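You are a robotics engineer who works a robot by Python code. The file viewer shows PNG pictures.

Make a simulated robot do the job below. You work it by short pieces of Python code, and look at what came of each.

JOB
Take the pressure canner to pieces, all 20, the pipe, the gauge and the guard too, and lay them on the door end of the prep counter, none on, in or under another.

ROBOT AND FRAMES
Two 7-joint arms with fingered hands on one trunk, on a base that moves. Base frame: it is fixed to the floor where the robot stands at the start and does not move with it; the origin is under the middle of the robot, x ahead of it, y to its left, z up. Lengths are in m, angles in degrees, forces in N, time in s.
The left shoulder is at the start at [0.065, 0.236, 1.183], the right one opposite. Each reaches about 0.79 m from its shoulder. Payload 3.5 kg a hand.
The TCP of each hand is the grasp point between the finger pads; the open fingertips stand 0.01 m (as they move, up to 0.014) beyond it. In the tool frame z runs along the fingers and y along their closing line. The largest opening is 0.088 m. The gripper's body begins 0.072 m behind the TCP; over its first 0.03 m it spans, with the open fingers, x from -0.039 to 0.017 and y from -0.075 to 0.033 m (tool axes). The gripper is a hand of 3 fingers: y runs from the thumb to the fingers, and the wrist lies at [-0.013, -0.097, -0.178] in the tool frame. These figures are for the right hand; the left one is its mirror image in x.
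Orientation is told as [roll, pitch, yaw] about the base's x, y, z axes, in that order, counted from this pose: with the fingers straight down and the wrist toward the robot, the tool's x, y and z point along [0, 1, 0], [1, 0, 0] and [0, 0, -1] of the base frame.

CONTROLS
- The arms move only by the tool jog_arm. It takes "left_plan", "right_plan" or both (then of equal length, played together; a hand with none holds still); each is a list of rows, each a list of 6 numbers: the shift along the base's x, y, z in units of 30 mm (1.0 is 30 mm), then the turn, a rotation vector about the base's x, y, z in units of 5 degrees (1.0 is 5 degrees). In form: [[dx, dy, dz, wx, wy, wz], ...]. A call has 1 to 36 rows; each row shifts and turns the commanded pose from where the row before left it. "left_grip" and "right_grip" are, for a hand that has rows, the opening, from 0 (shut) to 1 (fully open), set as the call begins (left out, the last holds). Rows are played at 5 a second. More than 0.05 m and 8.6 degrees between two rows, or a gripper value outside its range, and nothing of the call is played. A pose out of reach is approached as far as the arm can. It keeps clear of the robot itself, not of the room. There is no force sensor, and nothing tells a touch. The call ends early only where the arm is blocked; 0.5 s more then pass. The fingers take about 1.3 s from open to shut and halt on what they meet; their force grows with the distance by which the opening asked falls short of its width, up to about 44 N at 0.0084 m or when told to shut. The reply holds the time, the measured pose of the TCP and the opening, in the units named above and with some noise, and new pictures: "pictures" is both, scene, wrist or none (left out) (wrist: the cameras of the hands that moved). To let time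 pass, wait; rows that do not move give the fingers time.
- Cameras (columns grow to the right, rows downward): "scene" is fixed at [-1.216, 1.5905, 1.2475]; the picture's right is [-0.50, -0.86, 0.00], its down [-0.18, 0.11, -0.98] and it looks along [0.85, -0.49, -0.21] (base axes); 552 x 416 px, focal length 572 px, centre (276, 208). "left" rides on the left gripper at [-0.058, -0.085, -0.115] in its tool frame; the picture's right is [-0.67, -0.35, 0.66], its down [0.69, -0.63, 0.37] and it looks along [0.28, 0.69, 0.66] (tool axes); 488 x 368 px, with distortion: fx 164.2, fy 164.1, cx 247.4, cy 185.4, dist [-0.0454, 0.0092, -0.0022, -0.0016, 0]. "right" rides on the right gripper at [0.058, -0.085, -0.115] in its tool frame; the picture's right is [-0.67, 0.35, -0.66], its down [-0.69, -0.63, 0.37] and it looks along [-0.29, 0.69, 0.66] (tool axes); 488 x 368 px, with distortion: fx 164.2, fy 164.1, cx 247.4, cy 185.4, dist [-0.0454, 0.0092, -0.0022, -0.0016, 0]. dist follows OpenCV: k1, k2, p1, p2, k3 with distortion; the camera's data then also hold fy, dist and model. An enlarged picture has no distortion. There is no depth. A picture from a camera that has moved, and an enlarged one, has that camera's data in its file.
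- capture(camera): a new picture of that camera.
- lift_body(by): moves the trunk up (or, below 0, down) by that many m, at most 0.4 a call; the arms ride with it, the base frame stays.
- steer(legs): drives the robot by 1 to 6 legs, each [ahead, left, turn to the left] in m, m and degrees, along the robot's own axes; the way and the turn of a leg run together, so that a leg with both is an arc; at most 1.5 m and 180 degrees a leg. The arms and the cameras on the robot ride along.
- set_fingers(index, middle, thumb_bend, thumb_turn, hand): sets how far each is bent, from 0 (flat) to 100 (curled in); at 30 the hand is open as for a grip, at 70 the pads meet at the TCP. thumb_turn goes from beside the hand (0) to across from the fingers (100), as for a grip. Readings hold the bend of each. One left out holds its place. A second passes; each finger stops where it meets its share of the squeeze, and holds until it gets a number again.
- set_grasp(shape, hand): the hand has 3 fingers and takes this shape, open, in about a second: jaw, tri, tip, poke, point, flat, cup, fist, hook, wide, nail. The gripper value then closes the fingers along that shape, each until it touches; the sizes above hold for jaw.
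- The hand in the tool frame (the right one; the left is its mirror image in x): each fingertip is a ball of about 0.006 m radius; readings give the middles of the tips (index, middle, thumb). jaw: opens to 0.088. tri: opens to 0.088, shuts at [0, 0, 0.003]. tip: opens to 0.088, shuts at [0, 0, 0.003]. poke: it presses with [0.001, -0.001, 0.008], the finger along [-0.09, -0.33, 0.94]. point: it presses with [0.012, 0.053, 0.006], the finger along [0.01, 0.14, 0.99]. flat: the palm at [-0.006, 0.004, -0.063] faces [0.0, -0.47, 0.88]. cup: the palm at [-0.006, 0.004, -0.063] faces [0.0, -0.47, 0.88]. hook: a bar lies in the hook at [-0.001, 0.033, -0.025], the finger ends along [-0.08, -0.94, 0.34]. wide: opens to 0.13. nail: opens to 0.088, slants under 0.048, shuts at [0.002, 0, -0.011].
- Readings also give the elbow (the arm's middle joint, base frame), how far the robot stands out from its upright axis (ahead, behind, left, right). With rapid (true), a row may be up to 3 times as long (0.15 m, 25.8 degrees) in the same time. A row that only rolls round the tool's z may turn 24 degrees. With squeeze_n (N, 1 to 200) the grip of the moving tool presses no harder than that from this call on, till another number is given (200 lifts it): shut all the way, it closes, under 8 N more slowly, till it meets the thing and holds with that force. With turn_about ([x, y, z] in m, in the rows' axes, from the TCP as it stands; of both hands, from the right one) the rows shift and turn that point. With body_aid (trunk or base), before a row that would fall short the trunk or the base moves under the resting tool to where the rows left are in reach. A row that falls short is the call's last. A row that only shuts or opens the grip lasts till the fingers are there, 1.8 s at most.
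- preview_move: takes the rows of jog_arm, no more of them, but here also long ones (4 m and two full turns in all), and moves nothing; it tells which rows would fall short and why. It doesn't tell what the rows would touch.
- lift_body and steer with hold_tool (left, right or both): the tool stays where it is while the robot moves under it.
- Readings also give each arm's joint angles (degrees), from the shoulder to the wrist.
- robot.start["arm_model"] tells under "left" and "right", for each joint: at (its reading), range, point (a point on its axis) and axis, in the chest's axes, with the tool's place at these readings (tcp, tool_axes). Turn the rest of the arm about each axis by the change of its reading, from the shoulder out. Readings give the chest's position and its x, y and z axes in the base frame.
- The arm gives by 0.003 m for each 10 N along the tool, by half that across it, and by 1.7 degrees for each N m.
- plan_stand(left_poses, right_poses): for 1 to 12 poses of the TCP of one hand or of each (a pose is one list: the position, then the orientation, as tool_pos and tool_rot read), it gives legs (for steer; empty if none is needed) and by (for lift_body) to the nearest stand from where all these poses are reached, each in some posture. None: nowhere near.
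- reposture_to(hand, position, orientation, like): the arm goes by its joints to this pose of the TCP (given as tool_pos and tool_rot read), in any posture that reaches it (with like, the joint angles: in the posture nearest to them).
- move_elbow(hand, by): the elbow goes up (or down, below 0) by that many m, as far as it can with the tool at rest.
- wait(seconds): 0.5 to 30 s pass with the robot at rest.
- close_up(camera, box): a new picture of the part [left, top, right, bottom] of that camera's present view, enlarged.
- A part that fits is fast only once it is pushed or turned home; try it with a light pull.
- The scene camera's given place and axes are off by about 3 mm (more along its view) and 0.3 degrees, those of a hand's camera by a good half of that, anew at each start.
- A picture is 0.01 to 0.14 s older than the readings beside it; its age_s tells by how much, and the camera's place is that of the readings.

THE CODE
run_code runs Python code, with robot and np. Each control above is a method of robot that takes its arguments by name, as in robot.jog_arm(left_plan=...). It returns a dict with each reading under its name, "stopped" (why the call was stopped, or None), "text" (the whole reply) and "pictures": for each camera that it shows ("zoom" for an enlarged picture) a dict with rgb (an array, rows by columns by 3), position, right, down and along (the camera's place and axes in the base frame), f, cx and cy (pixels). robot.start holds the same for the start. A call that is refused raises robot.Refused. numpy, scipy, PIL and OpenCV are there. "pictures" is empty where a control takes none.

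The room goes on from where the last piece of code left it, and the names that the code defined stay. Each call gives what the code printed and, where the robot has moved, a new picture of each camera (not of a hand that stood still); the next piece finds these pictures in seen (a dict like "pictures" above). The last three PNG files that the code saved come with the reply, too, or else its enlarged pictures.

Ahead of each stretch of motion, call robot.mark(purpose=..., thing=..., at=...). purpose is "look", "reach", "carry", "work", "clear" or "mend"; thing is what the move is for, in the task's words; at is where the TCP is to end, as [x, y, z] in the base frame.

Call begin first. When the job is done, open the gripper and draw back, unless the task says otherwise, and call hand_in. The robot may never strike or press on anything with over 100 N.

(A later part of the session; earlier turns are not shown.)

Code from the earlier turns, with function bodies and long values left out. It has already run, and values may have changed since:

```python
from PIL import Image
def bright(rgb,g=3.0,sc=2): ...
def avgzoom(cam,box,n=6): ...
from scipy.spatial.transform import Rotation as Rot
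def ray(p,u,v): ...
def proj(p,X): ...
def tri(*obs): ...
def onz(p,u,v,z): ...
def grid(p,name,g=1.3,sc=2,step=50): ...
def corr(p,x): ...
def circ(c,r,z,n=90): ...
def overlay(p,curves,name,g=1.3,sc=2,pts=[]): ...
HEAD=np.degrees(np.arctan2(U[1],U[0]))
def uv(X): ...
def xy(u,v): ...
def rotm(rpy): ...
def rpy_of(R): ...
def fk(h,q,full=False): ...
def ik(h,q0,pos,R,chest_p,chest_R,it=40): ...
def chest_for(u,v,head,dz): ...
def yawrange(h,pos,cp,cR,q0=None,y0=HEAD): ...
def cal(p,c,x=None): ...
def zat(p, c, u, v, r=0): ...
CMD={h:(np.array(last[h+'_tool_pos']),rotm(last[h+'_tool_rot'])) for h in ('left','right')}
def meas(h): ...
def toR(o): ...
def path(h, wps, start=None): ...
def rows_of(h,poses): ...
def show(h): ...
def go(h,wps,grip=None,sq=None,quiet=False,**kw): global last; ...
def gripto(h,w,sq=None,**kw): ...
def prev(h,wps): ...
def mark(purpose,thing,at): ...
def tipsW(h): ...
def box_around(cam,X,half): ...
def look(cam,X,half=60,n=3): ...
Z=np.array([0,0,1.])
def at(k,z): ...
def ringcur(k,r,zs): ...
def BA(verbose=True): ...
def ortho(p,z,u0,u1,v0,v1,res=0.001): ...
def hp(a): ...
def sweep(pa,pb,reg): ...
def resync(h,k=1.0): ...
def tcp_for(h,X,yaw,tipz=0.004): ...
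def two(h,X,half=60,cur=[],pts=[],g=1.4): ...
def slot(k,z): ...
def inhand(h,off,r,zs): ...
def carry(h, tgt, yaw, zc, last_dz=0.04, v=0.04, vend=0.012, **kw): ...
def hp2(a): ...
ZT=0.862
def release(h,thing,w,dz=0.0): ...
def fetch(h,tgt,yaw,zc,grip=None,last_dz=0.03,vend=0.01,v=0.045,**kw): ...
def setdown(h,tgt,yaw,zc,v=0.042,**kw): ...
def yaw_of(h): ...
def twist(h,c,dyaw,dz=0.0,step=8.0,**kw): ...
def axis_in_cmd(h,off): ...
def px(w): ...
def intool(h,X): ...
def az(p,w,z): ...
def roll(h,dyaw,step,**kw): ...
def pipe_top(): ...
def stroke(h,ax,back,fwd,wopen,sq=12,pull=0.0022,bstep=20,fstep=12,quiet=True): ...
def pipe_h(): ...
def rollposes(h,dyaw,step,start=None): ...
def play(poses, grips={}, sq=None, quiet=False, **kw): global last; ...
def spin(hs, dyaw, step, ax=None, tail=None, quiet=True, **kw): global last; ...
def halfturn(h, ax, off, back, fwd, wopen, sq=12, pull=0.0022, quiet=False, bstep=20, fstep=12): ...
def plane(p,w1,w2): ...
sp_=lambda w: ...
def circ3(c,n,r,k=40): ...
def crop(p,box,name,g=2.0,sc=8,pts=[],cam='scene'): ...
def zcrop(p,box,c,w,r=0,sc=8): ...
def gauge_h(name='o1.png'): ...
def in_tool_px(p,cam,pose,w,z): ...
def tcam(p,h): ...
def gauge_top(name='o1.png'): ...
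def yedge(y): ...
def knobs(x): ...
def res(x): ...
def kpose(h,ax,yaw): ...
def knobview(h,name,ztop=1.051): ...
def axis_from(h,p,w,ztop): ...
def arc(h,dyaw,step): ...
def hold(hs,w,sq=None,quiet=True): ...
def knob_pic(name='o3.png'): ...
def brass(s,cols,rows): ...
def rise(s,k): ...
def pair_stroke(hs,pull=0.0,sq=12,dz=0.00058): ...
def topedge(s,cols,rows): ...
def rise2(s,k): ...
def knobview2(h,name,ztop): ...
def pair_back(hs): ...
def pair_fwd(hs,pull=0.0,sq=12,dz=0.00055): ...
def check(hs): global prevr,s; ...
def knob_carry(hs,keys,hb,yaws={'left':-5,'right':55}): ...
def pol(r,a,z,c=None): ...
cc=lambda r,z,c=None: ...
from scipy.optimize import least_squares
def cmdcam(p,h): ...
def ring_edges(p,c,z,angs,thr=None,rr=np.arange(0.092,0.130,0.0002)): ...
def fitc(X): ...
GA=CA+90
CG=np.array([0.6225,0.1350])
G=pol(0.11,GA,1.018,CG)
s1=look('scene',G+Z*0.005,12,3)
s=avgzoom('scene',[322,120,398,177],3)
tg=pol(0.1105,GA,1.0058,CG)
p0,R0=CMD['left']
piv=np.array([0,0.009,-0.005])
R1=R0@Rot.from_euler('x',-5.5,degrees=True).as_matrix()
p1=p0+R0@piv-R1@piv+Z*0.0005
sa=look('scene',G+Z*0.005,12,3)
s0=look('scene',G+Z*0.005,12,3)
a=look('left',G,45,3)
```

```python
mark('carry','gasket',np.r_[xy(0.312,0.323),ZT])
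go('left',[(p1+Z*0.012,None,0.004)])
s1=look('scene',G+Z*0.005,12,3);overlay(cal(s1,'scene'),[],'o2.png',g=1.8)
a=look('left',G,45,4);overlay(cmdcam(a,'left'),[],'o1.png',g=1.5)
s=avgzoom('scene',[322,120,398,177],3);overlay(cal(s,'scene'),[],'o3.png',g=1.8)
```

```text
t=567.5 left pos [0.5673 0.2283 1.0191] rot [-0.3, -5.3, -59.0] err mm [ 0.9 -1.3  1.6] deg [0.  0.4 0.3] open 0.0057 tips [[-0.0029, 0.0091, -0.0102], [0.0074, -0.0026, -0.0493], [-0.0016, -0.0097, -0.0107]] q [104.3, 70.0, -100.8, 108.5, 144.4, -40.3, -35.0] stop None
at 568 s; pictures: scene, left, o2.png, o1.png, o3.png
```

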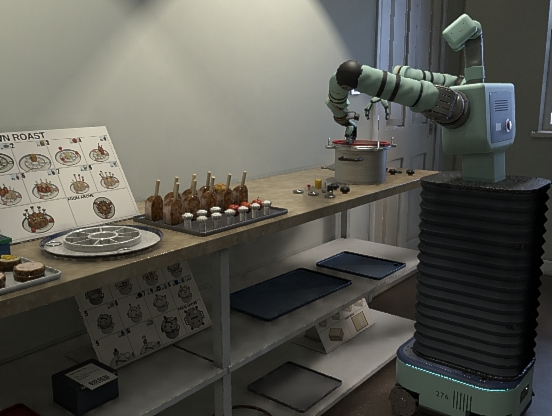

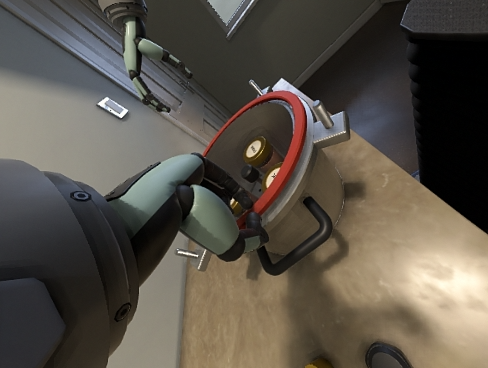

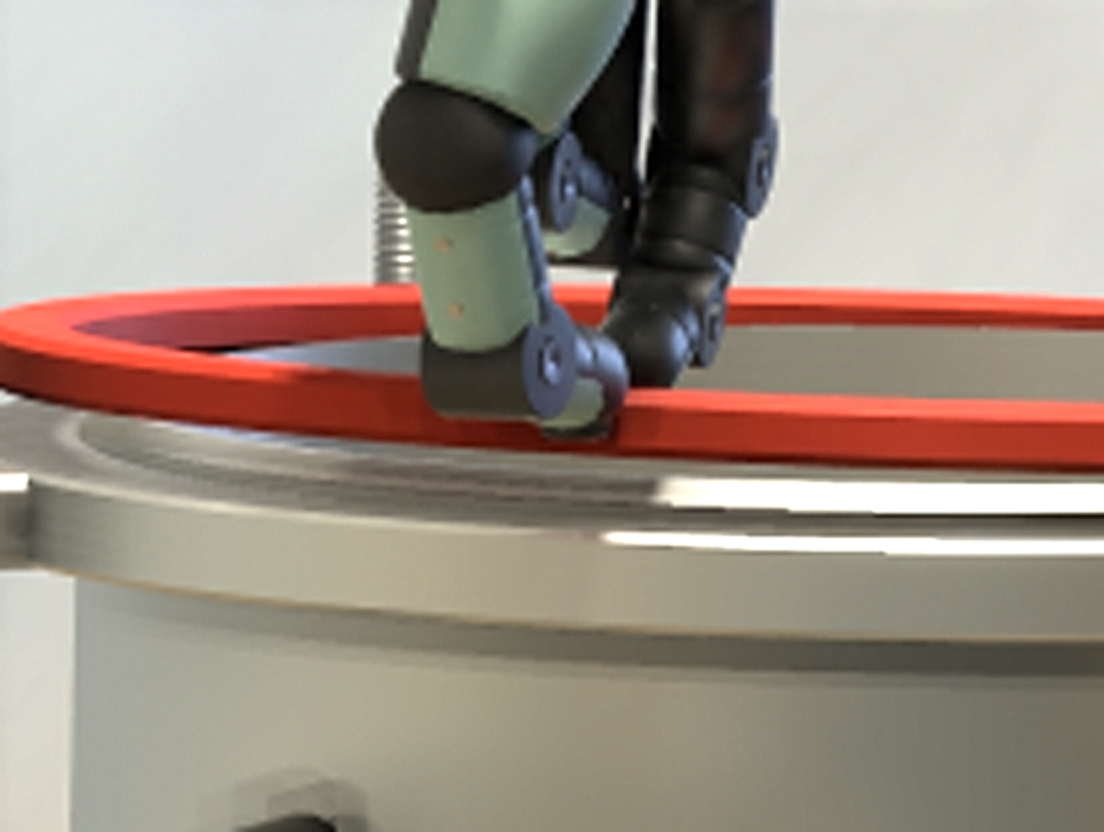

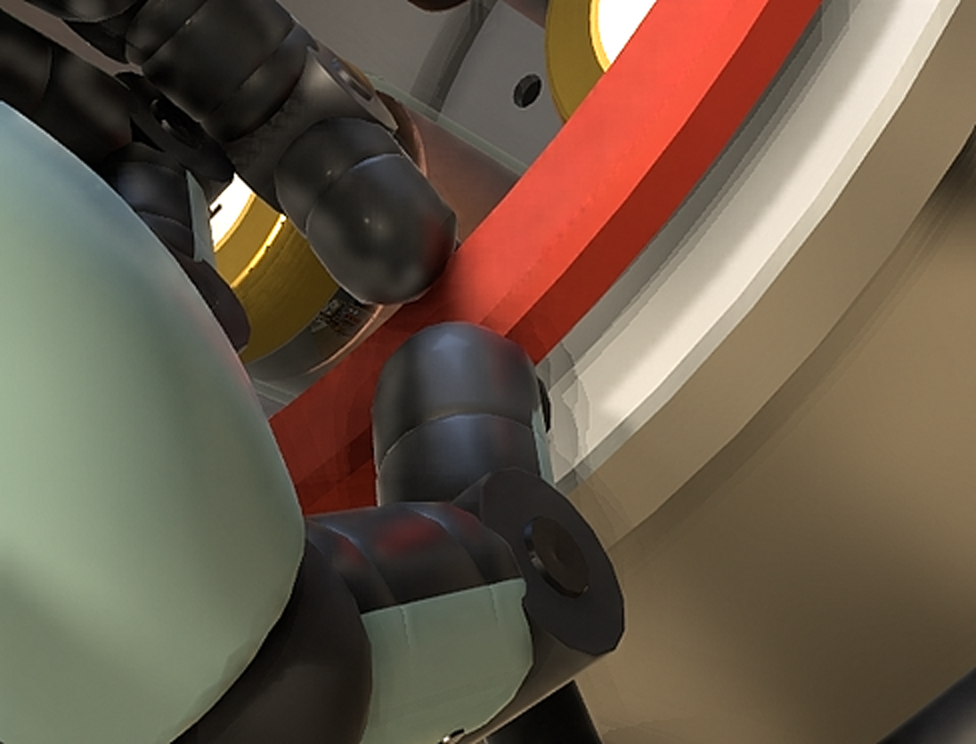

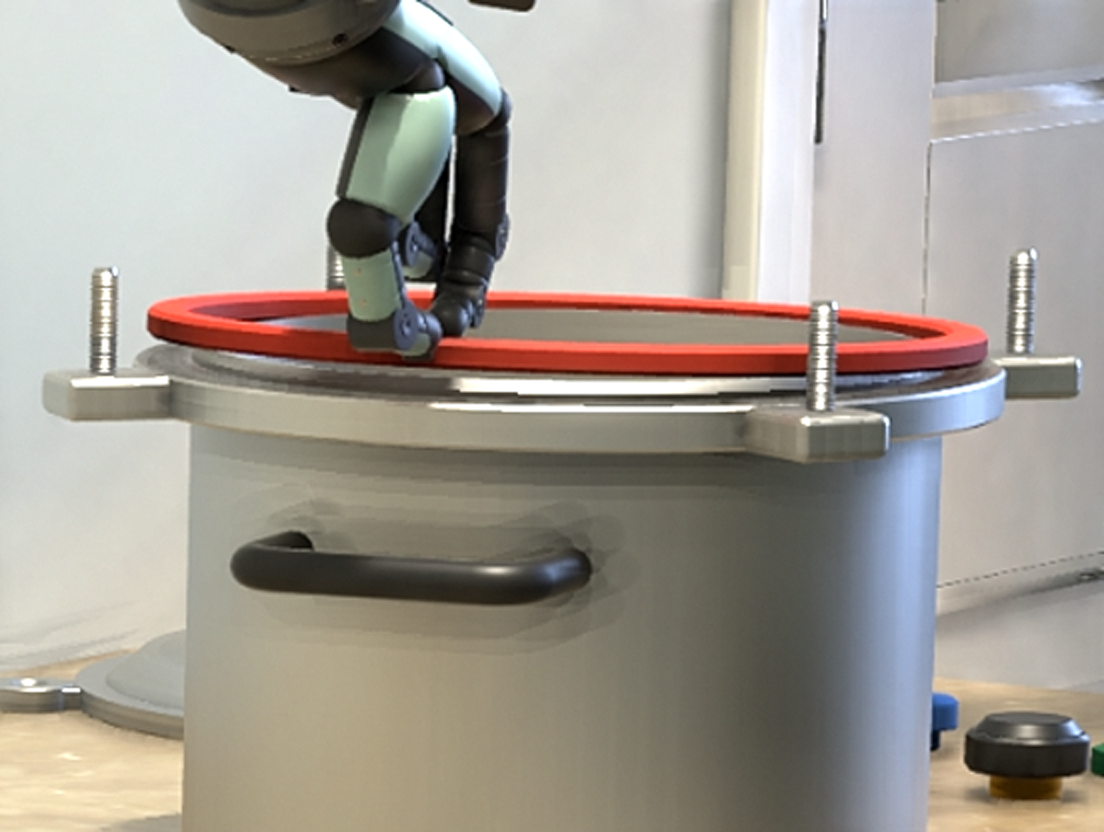

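```python
def tilted(h,deg,dp,piv=np.array([0,0,-0.007])):
    p0,R0=CMD[h];R1=R0@Rot.from_euler('x',deg,degrees=True).as_matrix()
    return p0+R0@piv-R1@piv+np.array(dp),R1
p2,R2=tilted('left',4,Z*0.008)
go('left',[(p2,R2,0.004,0,2)])
s1=look('scene',G+Z*0.012,12,3);overlay(cal(s1,'scene'),[],'o2.png',g=1.8)
s=avgzoom('scene',[322,120,398,177],3);overlay(cal(s,'scene'),[],'o3.png',g=1.8)
b=look('right',pol(0.11,GA+180,1.015),50,3);overlay(cal(b,'right'),[],'o1.png',g=1.5)
```

```text
t=568.4 left pos [0.5657 0.2286 1.0242] rot [0.0, -1.6, -59.0] err mm [-0.4 -1.4 -1.2] deg [-0.1 -0.1  0.3] open 0.0053 tips [[-0.0029, 0.0091, -0.0102], [0.0073, -0.0019, -0.0503], [-0.0028, -0.009, -0.0112]] q [109.3, 68.5, -104.6, 108.2, 143.7, -42.1, -31.1] stop None
at 568 s; pictures: scene, left, o2.png, o3.png, o1.png
```

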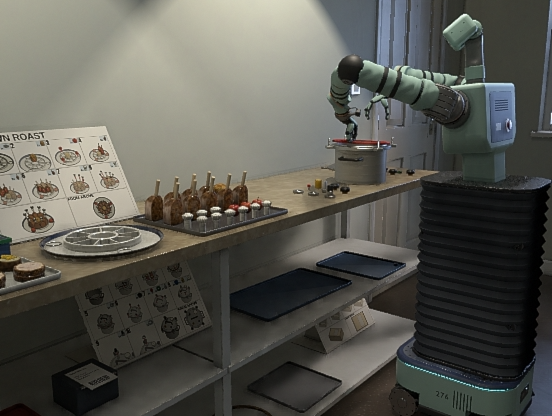

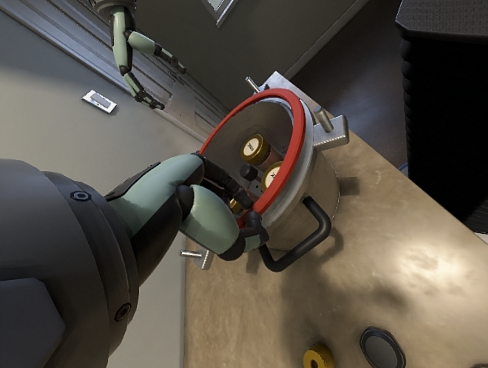

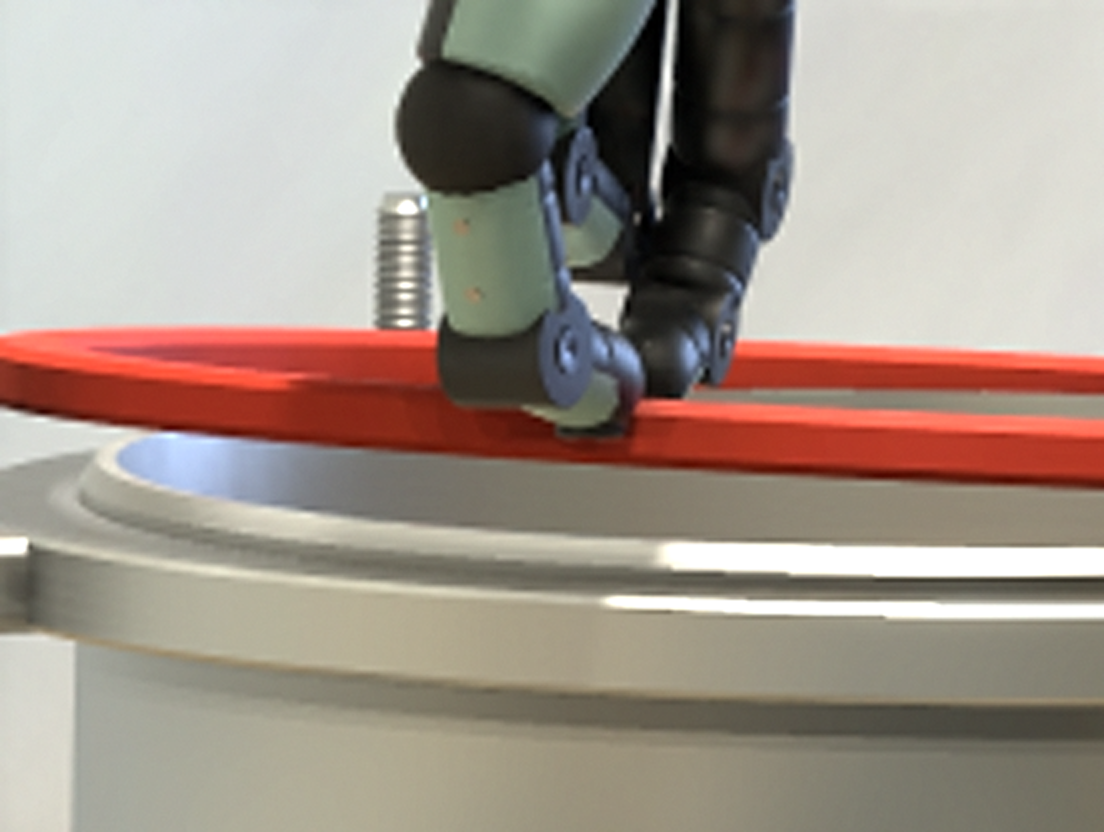

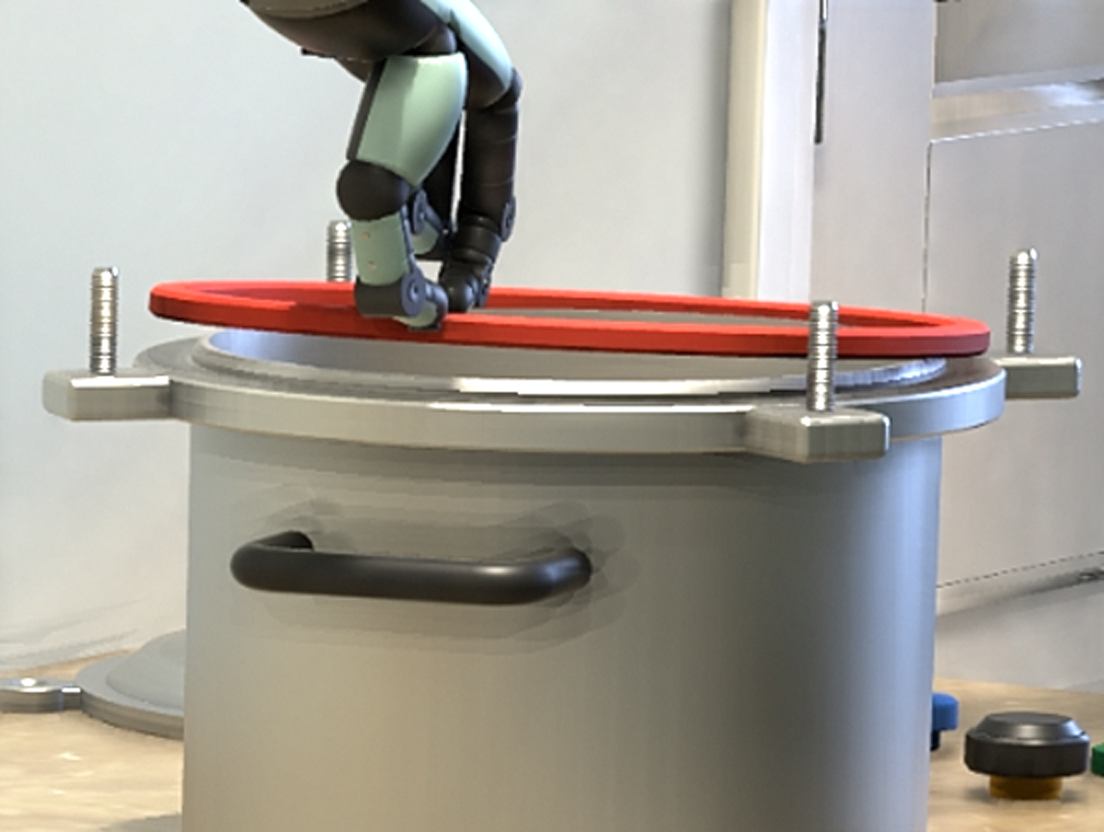

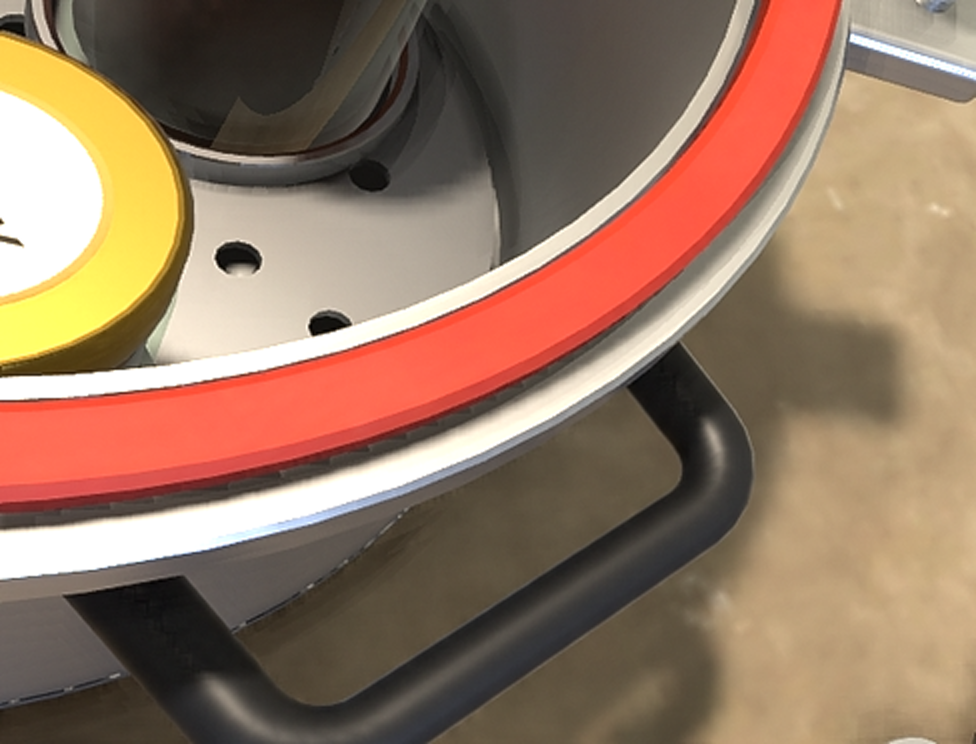

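```python
rad=np.r_[np.cos(np.radians(GA)),np.sin(np.radians(GA)),0]
p,R=CMD['left']
q=p-rad*0.008-Z*0.0105
mark('work','gasket',q)
go('left',[(p-rad*0.008-Z*0.002,None,0.004,0.002),(q,None,0.004)])
s1=look('scene',G+Z*0.005,12,3);overlay(cal(s1,'scene'),[],'o2.png',g=1.8)
a=look('left',G,45,4);overlay(cmdcam(a,'left'),[],'o1.png',g=1.5)
b=look('right',pol(0.11,GA+180,1.015),50,3);overlay(cal(b,'right'),[],'o3.png',g=1.5)
```

```text
t=569.8 left pos [0.5712 0.2222 1.0154] rot [0.0, -1.6, -59.0] err mm [ 1.  -0.9  0.5] deg [-0.1 -0.1  0.3] open 0.0051 tips [[-0.0029, 0.0091, -0.0102], [0.0073, -0.0019, -0.0503], [-0.0027, -0.0102, -0.0109]] q [108.4, 66.5, -104.6, 107.5, 142.2, -40.5, -30.6] stop None
at 570 s; pictures: scene, left, o2.png, o1.png, o3.png
```

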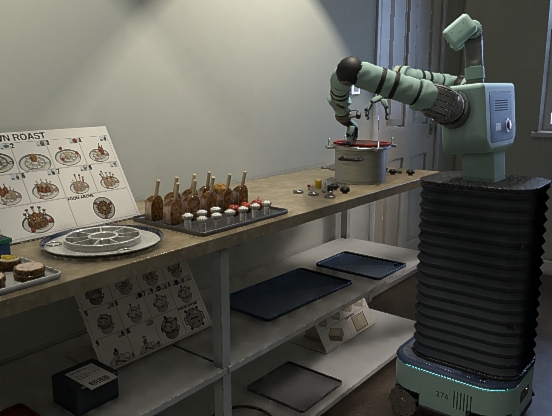

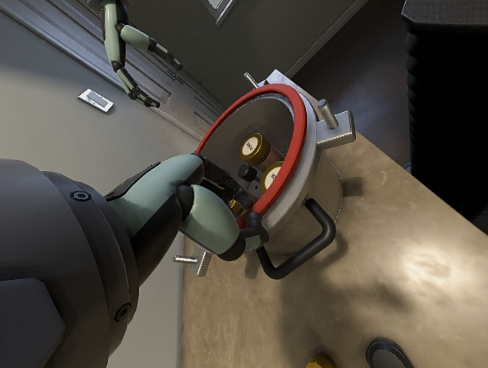

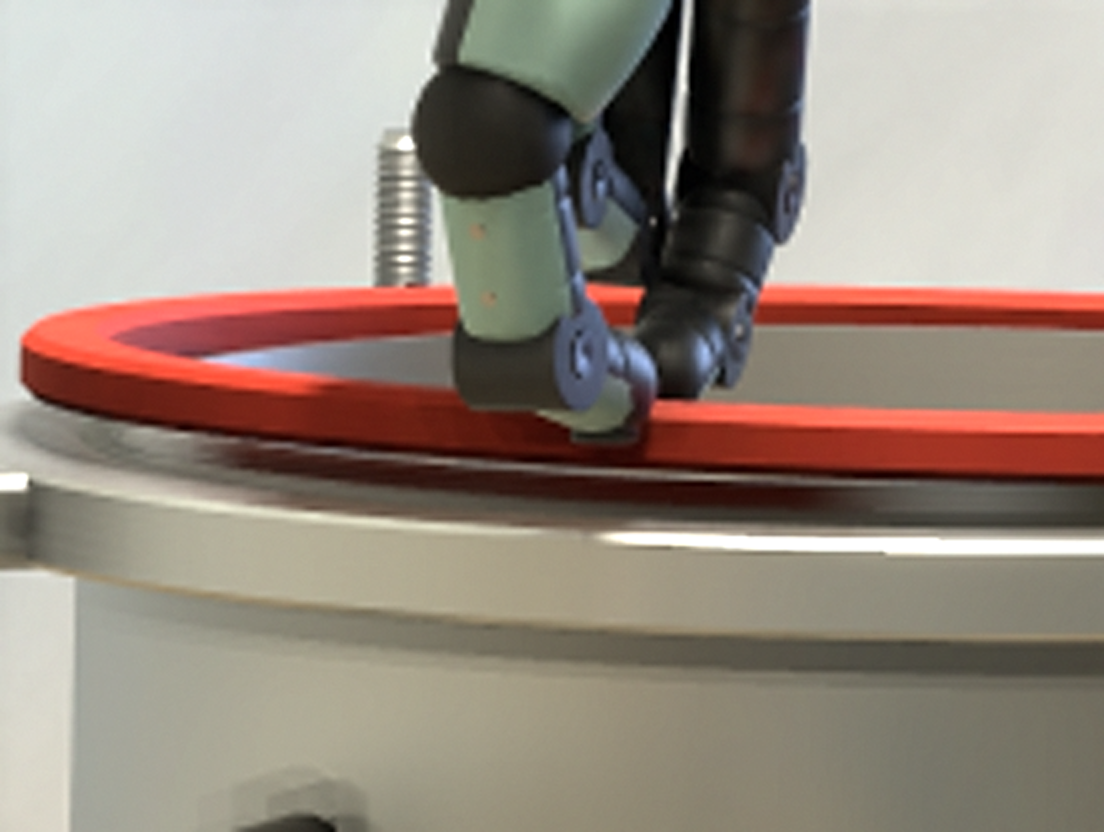

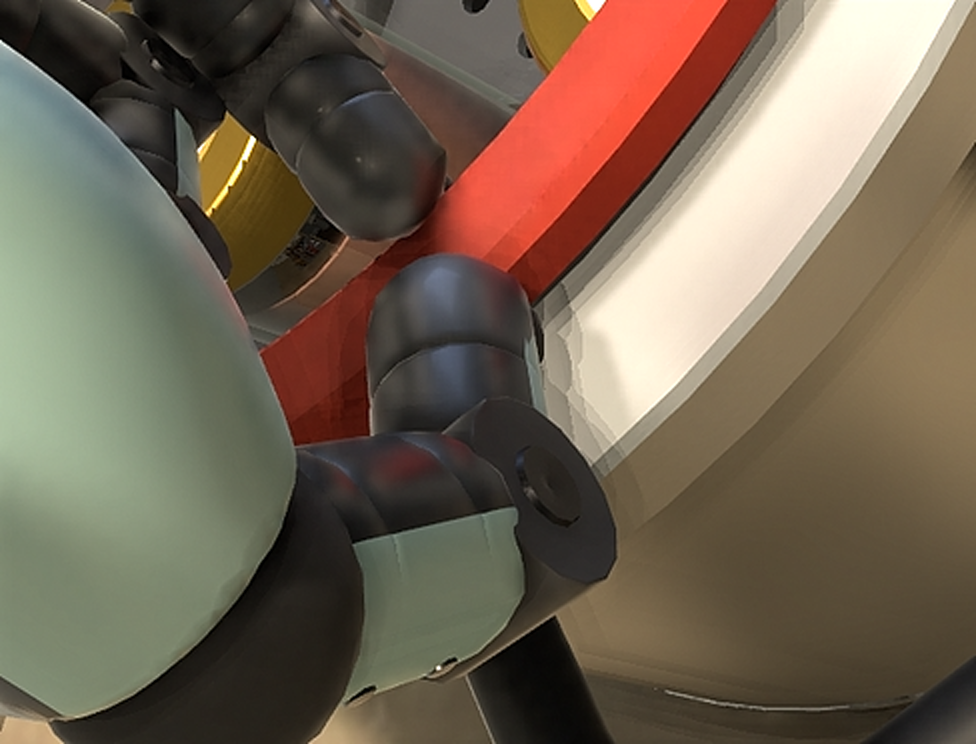

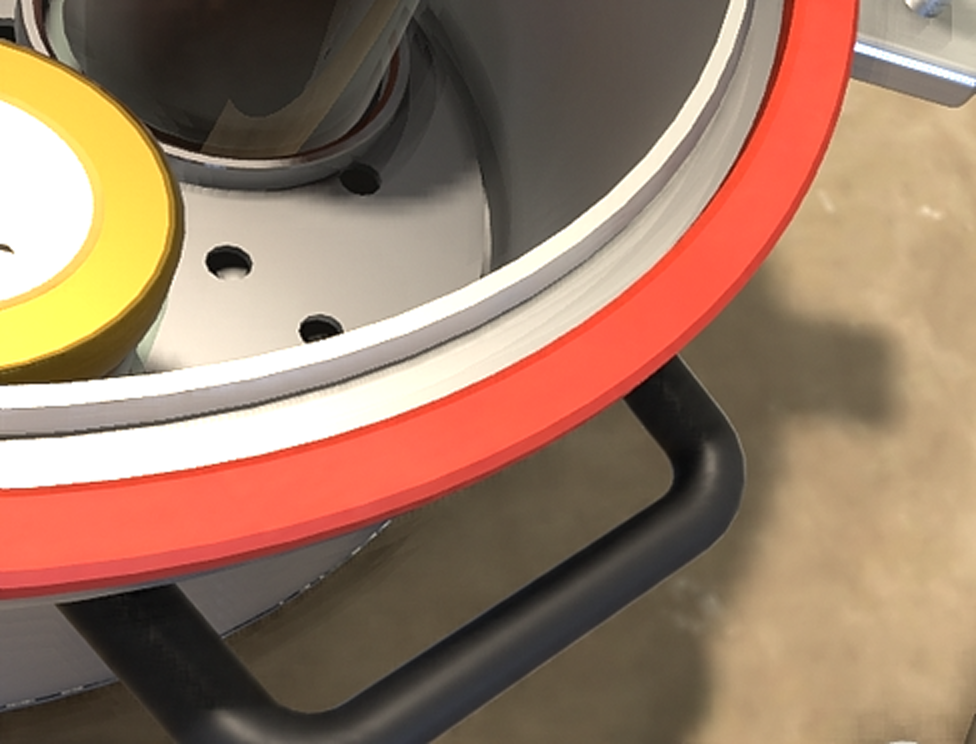

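```python
mark('reach','gasket',pol(0.1025,GA,1.021,CG))
gripto('left',0.022,sq=6)
RG=toR(GA-180)@Rot.from_euler('x',8,degrees=True).as_matrix()
M=pol(0.1025,GA,1.018,CG);tg=M-RG@np.array([0.001,0,0.003])
p,R=CMD['left']
go('left',[(p+Z*0.01,None,0.01,0.003),(tg+Z*0.022,RG,0.014)],quiet=True)
last=robot.set_grasp(shape='jaw',hand='left')
gripto('left',0.026)
go('left',[(tg+Z*0.005,None,0.009,0.002),(tg,None,0.005)])
s1=look('scene',G+Z*0.005,12,3);overlay(cal(s1,'scene'),[],'o2.png',g=1.8)
a=look('left',G,45,4);overlay(cmdcam(a,'left'),[],'o1.png',g=1.5,pts=[M+Z*0.006])
```

```text
t=570.9 left pos [0.5709 0.222  1.015 ] rot [0.0, -1.6, -59.0] err mm [ 0.7 -1.1  0.1] deg [-0.1 -0.1  0.3] open 0.0219 tips [[-0.0019, 0.0173, -0.0094], [0.007, -0.0028, -0.0403], [-0.0022, -0.018, -0.0111]] q [108.3, 66.5, -104.6, 107.6, 142.2, -40.4, -30.6] stop None
t=575.9 left pos [0.57   0.2206 1.045 ] rot [-0.2, 8.0, -59.0] err mm [ 0.5 -1.7  2. ] deg [-0.1  0.2  0.3] open 0.025 tips [[-0.0048, 0.019, 0.0033], [0.0087, 0.0194, 0.0034], [-0.0005, -0.019, 0.0029]] q [117.5, 62.3, -108.1, 105.1, 142.9, -50.8, -19.6] stop None
t=576.8 left pos [0.572  0.2213 1.0217] rot [-0.2, 8.0, -59.0] err mm [ 2.5 -1.   0.7] deg [-0.1  0.2  0.3] open 0.025 tips [[-0.0048, 0.019, 0.0033], [0.0087, 0.0194, 0.0034], [-0.0005, -0.019, 0.0029]] q [115.6, 61.0, -109.7, 105.3, 140.5, -47.0, -21.0] stop None
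at 577 s; pictures: scene, left, o2.png, o1.png
```

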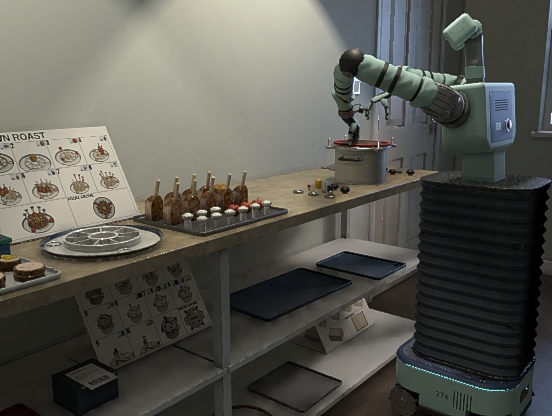

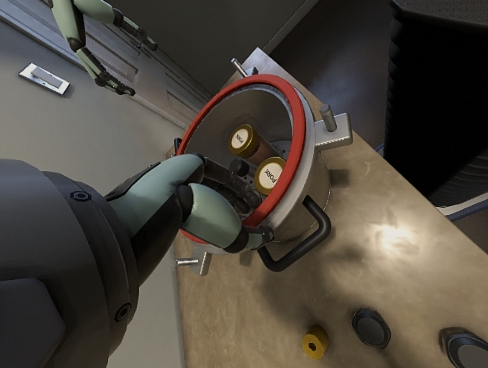

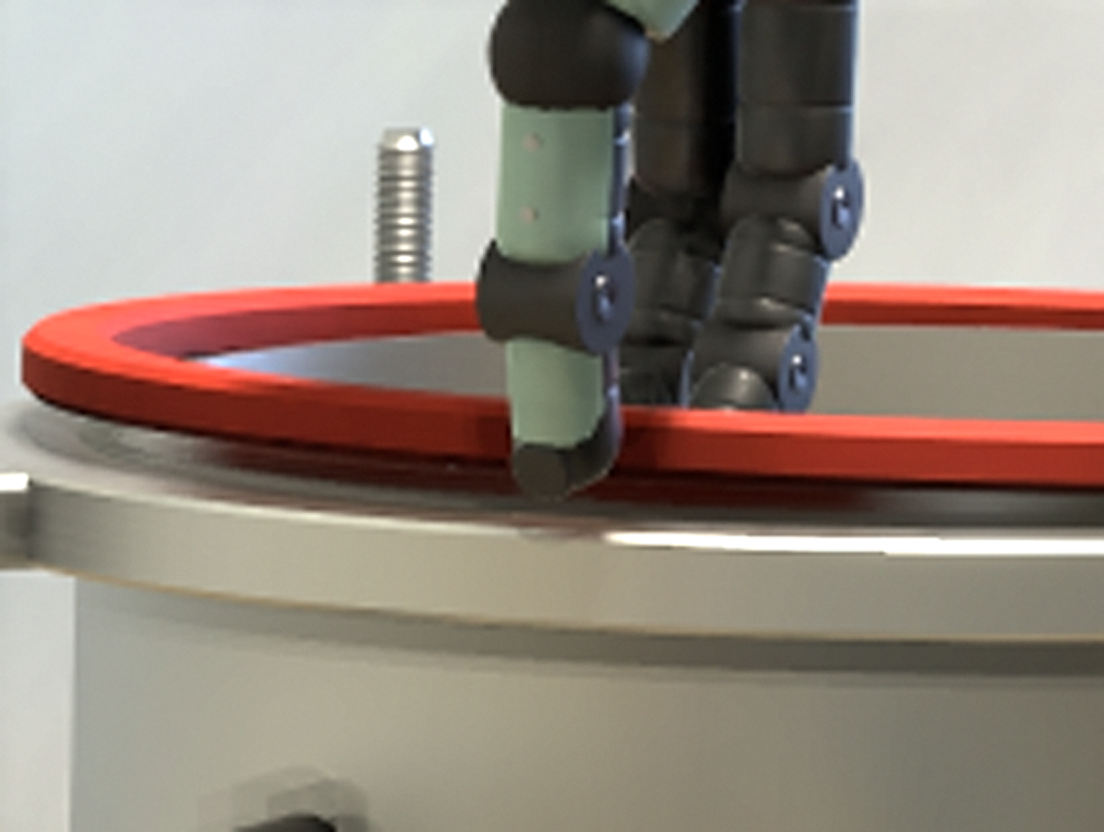

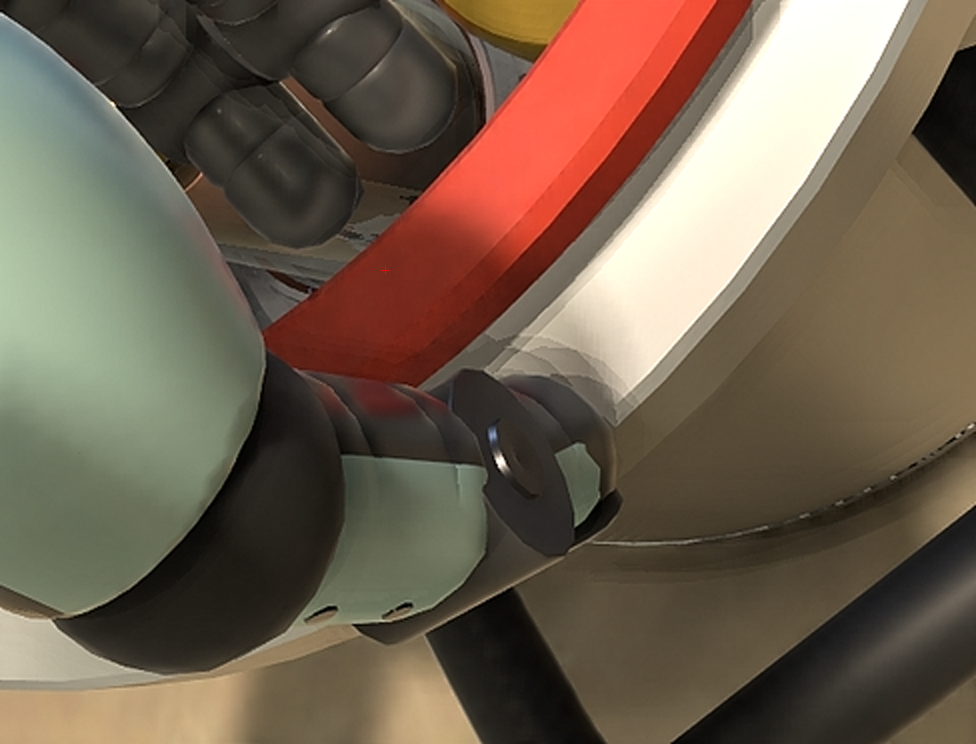

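```python
tg=tg-Z*0.0022
go('left',[(tg,None,0.005)],quiet=True)
gripto('left',0.0,sq=16)
s0=avgzoom('scene',[322,120,398,177],2)
mark('carry','gasket',np.r_[xy(0.312,0.323),ZT+0.008])
go('left',[(tg+Z*0.014,None,0.005)])
s=avgzoom('scene',[322,120,398,177],2)
Image.fromarray(np.vstack([bright(q['rgb'][90:250],1.8,2) for q in (s0,s)])).save('o3.png')
a=look('left',G+Z*0.012,45,3);overlay(cmdcam(a,'left'),[],'o1.png',g=1.5)
```

```text
t=578.9 left pos [0.5703 0.2187 1.0209] rot [-0.1, 8.0, -59.0] err mm [ 0.8 -3.6  2.1] deg [-0.1  0.1  0.3] open 0.0058 tips [[-0.0035, 0.005, 0.0021], [0.0098, 0.0064, 0.0031], [-0.0005, -0.0001, -0.0009]] q [115.4, 61.0, -109.7, 105.4, 140.2, -46.7, -21.1] stop None
t=579.9 left pos [0.5699 0.2204 1.032 ] rot [-0.2, 8.0, -59.0] err mm [ 0.4 -1.9 -0.8] deg [-0.1  0.2  0.3] open 0.0035 tips [[-0.0053, 0.0042, 0.0019], [0.0099, 0.0012, 0.0012], [-0.0005, -0.0001, -0.0009]] q [116.5, 61.7, -109.0, 105.3, 141.5, -48.7, -20.3] stop None
at 580 s; pictures: scene, left, o3.png, o1.png
```

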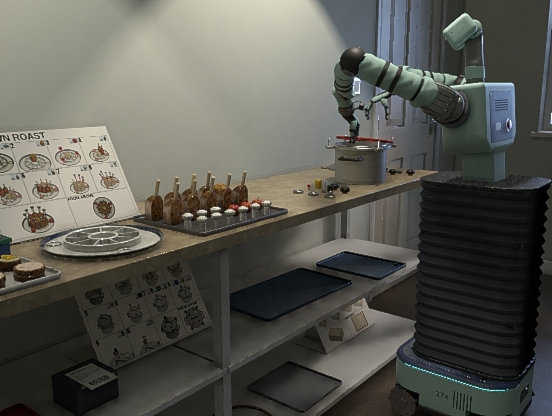

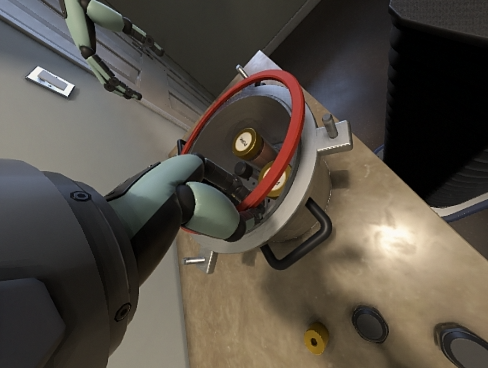

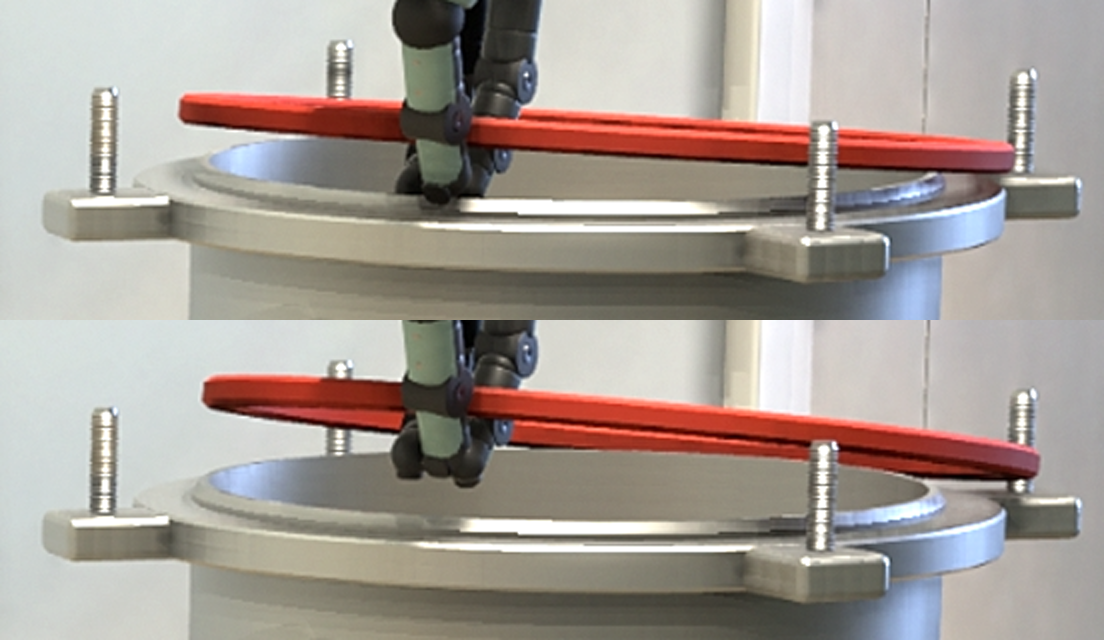

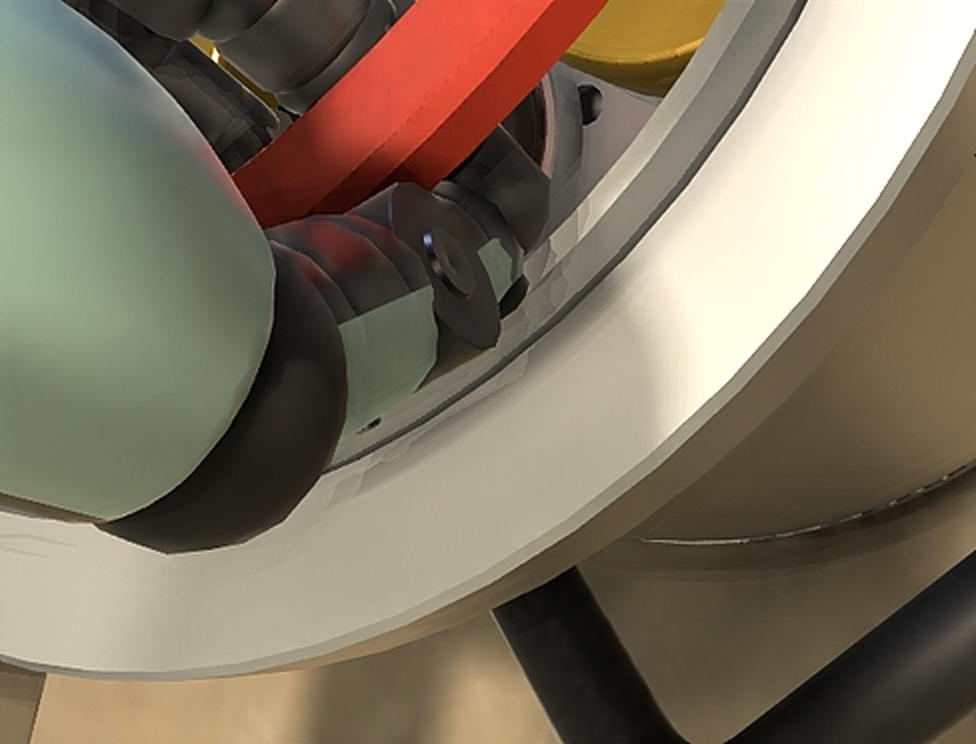

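```python
b=look('right',pol(0.09,GA+180,1.015),85,3);overlay(cal(b,'right'),[],'o3.png',g=1.5)
a=look('left',np.r_[CG,1.03],95,3);aL=cmdcam(a,'left');overlay(aL,[],'o1.png',g=1.5)
s=avgzoom('scene',[322,120,398,177],3);sS=cal(s,'scene')
def redmask(p):
    im=p['rgb'].astype(float);return (im[...,0]>1.9*im[...,1])&(im[...,0]>1.9*im[...,2])&(im[...,0]>35)
def ringpts(x,r=0.110,n=180):
    R=Rot.from_rotvec([x[3],x[4],0]).as_matrix();t=np.linspace(0,2*np.pi,n)
    return x[:3]+(R@np.array([r*np.cos(t),r*np.sin(t),0*t])).T
from scipy.spatial import cKDTree
def fitring(views,x0):
    D=[]
    for p in views:
        v,u=np.nonzero(redmask(p));k=np.random.RandomState(0).choice(len(u),min(500,len(u)),replace=False)
        rs=[ray(p,u[i],v[i]) for i in k];D.append((rs[0][0],np.array([r[1]/np.linalg.norm(r[1]) for r in rs])))
    def f(x):
        X=ringpts(x,n=500);o=[]
        for c,d in D:
            V=X-c;t=d@V.T;dd=np.sqrt(np.maximum((V**2).sum(1)[None]-t**2,0));o.append(dd.min(1))
        return np.concatenate(o)
    r=least_squares(f,x0,loss='soft_l1',f_scale=0.004,x_scale=[1,1,1,10,10]);return r.x,np.median(f(r.x))
tang=np.cross(Z,rad)
xr,e=fitring([aL,sS,cal(b,'right')],np.r_[CG-rad[:2]*0.012,1.033,-tang[:2]*0.17])
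X=ringpts(xr);k=X[:,2].argmin()
print(np.round(xr,4),e,'tilt',np.degrees(np.hypot(*xr[3:])),'low',np.round(X[k],4),np.hypot(*(X[k,:2]-CG)),np.degrees(np.arctan2(*(X[k,:2]-CG)[::-1])),'high',np.round(X[X[:,2].argmax()],4))
overlay(sS,[X],'o2.png',g=1.8)
```

```text
[0.6209 0.1182 1.0318 0.1408 0.0422] 0.0022789845217278545 tilt 8.421363543634003 low [0.6538 0.0145 1.0157] 0.12448599916700599 -75.42856015242694 high [0.5898 0.2225 1.0479]
at 580 s; pictures: o3.png, o1.png, o2.png
```

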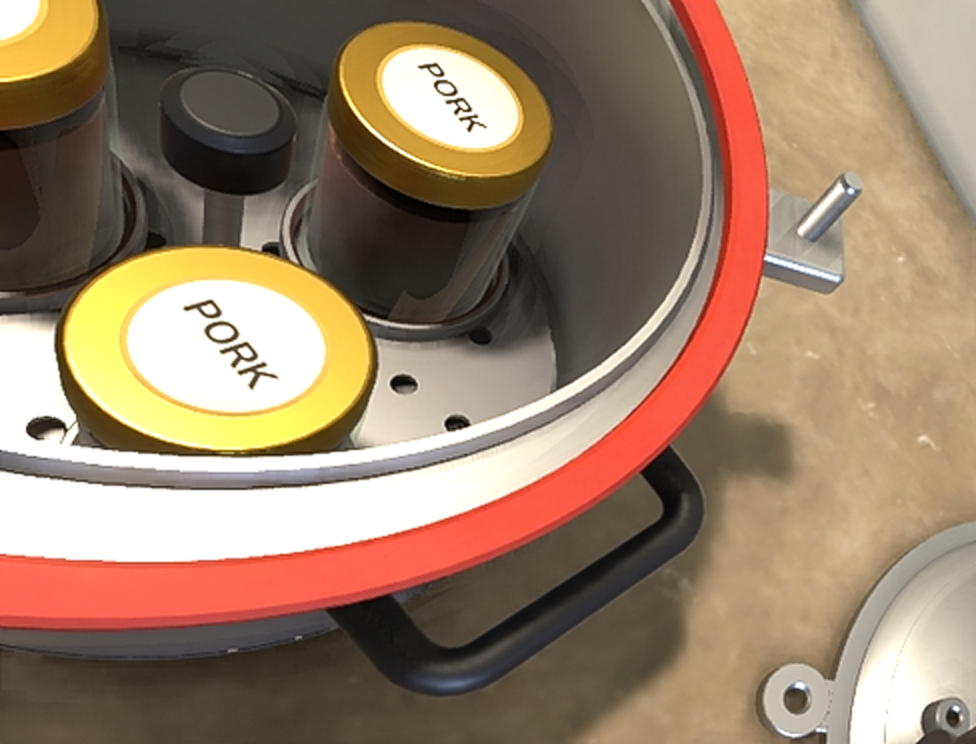

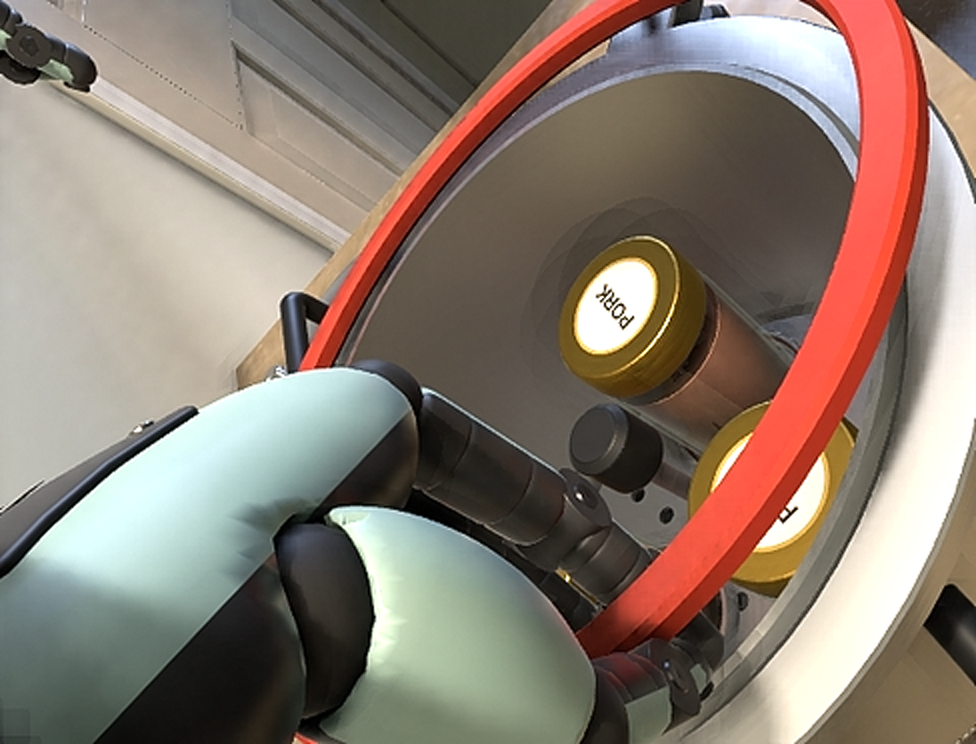

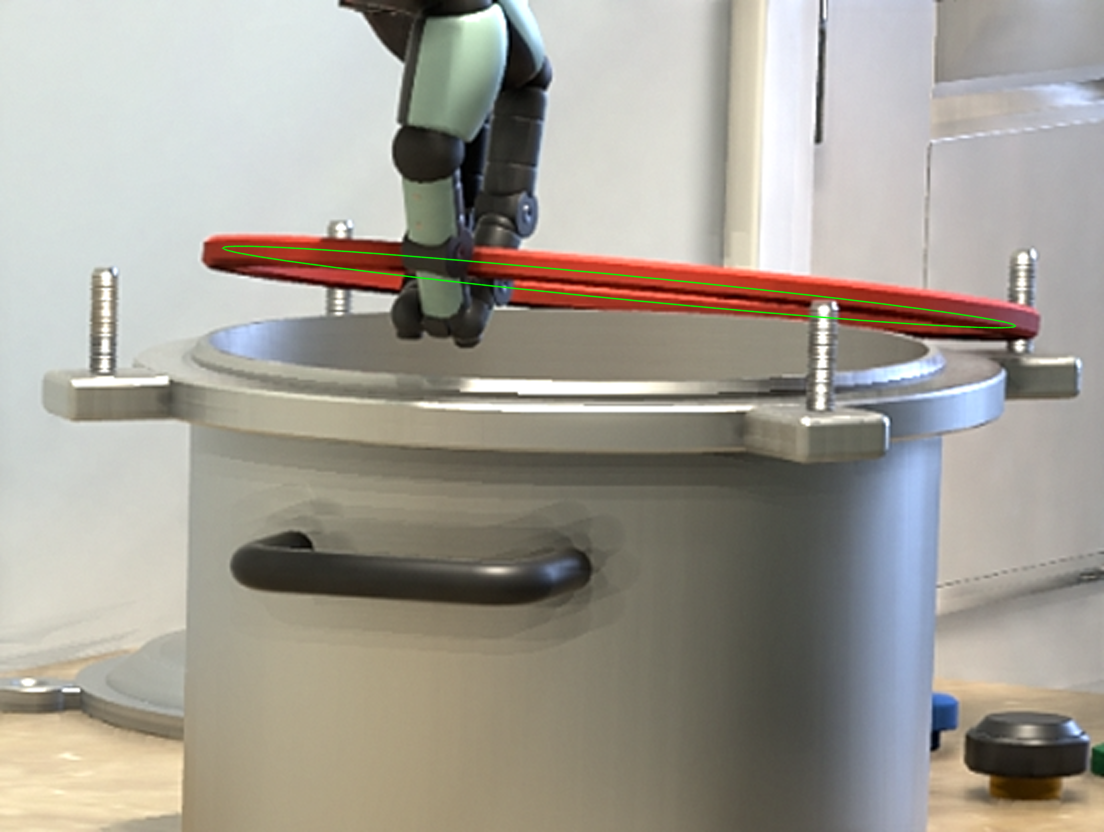

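```python
SO=np.array([0.001,0.003,-0.015])
def ori(yaw,th): return toR(yaw)@Rot.from_euler('x',th,degrees=True).as_matrix()
def spose(S,yaw,th): R=ori(yaw,th);return (np.array(S)-R@SO,R)
p,R=CMD['left'];S0=p+R@SO
F=pol(0.112,-64,1.0155,CG);d=S0-F;L0=np.linalg.norm(d);dh=np.r_[d[:2],0]/np.linalg.norm(d[:2]);print(S0,L0)
phi0=np.degrees(np.arcsin(d[2]/L0))
up=[]
for i,ph in enumerate(np.linspace(phi0,82,13)[1:]):
    L=L0+(0.220-L0)*min(1,(i+1)/3);t=(i+1)/12
    up.append(spose(F+L*(dh*np.cos(np.radians(ph))+Z*np.sin(np.radians(ph))),-59.3+4*t,8-18*t))
Stop=up[-1][0]+up[-1][1]@SO;print(Stop)
RC=np.array([0.38,0.30])
def lay(yc,th0,RC=RC):
    dv=np.array([np.cos(np.radians(yc)),np.sin(np.radians(yc))]);Q=np.r_[xy(*(RC+0.11*dv)),ZT+0.005];E=np.r_[xy(*(RC-0.11*dv)),0]
    e=(E-Q);e[2]=0;e/=np.linalg.norm(e);out=[]
    for ph in np.linspace(90,5.5,14):
        t=(90-ph)/84.5
        out.append(spose(Q+0.2205*(e*np.cos(np.radians(ph))+Z*np.sin(np.radians(ph))),HEAD+yc,th0+(3-th0)*t))
    return Q,out
for yc,th0 in [(-30,-25),(-30,-35),(-30,-45),(-20,-35)]:
    Q,dn=lay(yc,th0)
    hi=spose(F*[1,1,0]+Z*1.285,-55,-12)
    mid=path('left',[(hi[0],hi[1],0.02,0.02),(dn[0][0]+Z*0.2,dn[0][1],0.03,0.08),(dn[0][0],dn[0][1],0.025)],start=up[-1])
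    allp=up+mid+dn[1:]
    sub=allp[::2]+[allp[-1]]
    r=robot.preview_move(left_plan=rows_of('left',sub));print(yc,th0,len(up),len(mid),r['text'][:420],'\n')
```

```text
[0.573  0.2184 1.0472] 0.21124236853144607
[0.6571 0.0613 1.2334]
-30 -25 12 27 left hand would fall short: row 15, 16, 17, 18, 19, 20 (row 15: the arm is stretched; short by 0.025 m and 3.0 degrees; another posture of the arm reaches the last pose; with body_aid the robot looks for a place from which the rows are in reach)
left fingertips at the last pose, as now bent (base frame): [[0.599, 0.5, 0.872], [0.598, 0.515, 0.873], [0.595, 0.504, 0.875]] 

-30 -35 12 27 left hand would fall short: row 17 (row 17: the arm is stretched; short by 0.01 m and 0.0 degrees; another posture of the arm reaches the last pose; with body_aid the robot looks for a place from which the rows are in reach)
left fingertips at the last pose, as now bent (base frame): [[0.598, 0.5, 0.872], [0.598, 0.515, 0.873], [0.595, 0.504, 0.875]] 

-30 -45 12 27 every row is in reach
left fingertips at the last pose, as now bent (base frame): [[0.599, 0.499, 0.872], [0.598, 0.515, 0.873], [0.595, 0.504, 0.875]] 

-20 -35 12 28 every row is in reach
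left fingertips at the last pose, as now bent (base frame): [[0.599, 0.48, 0.873], [0.595, 0.495, 0.874], [0.595, 0.484, 0.876]]
at 580 s; pictures: scene
```

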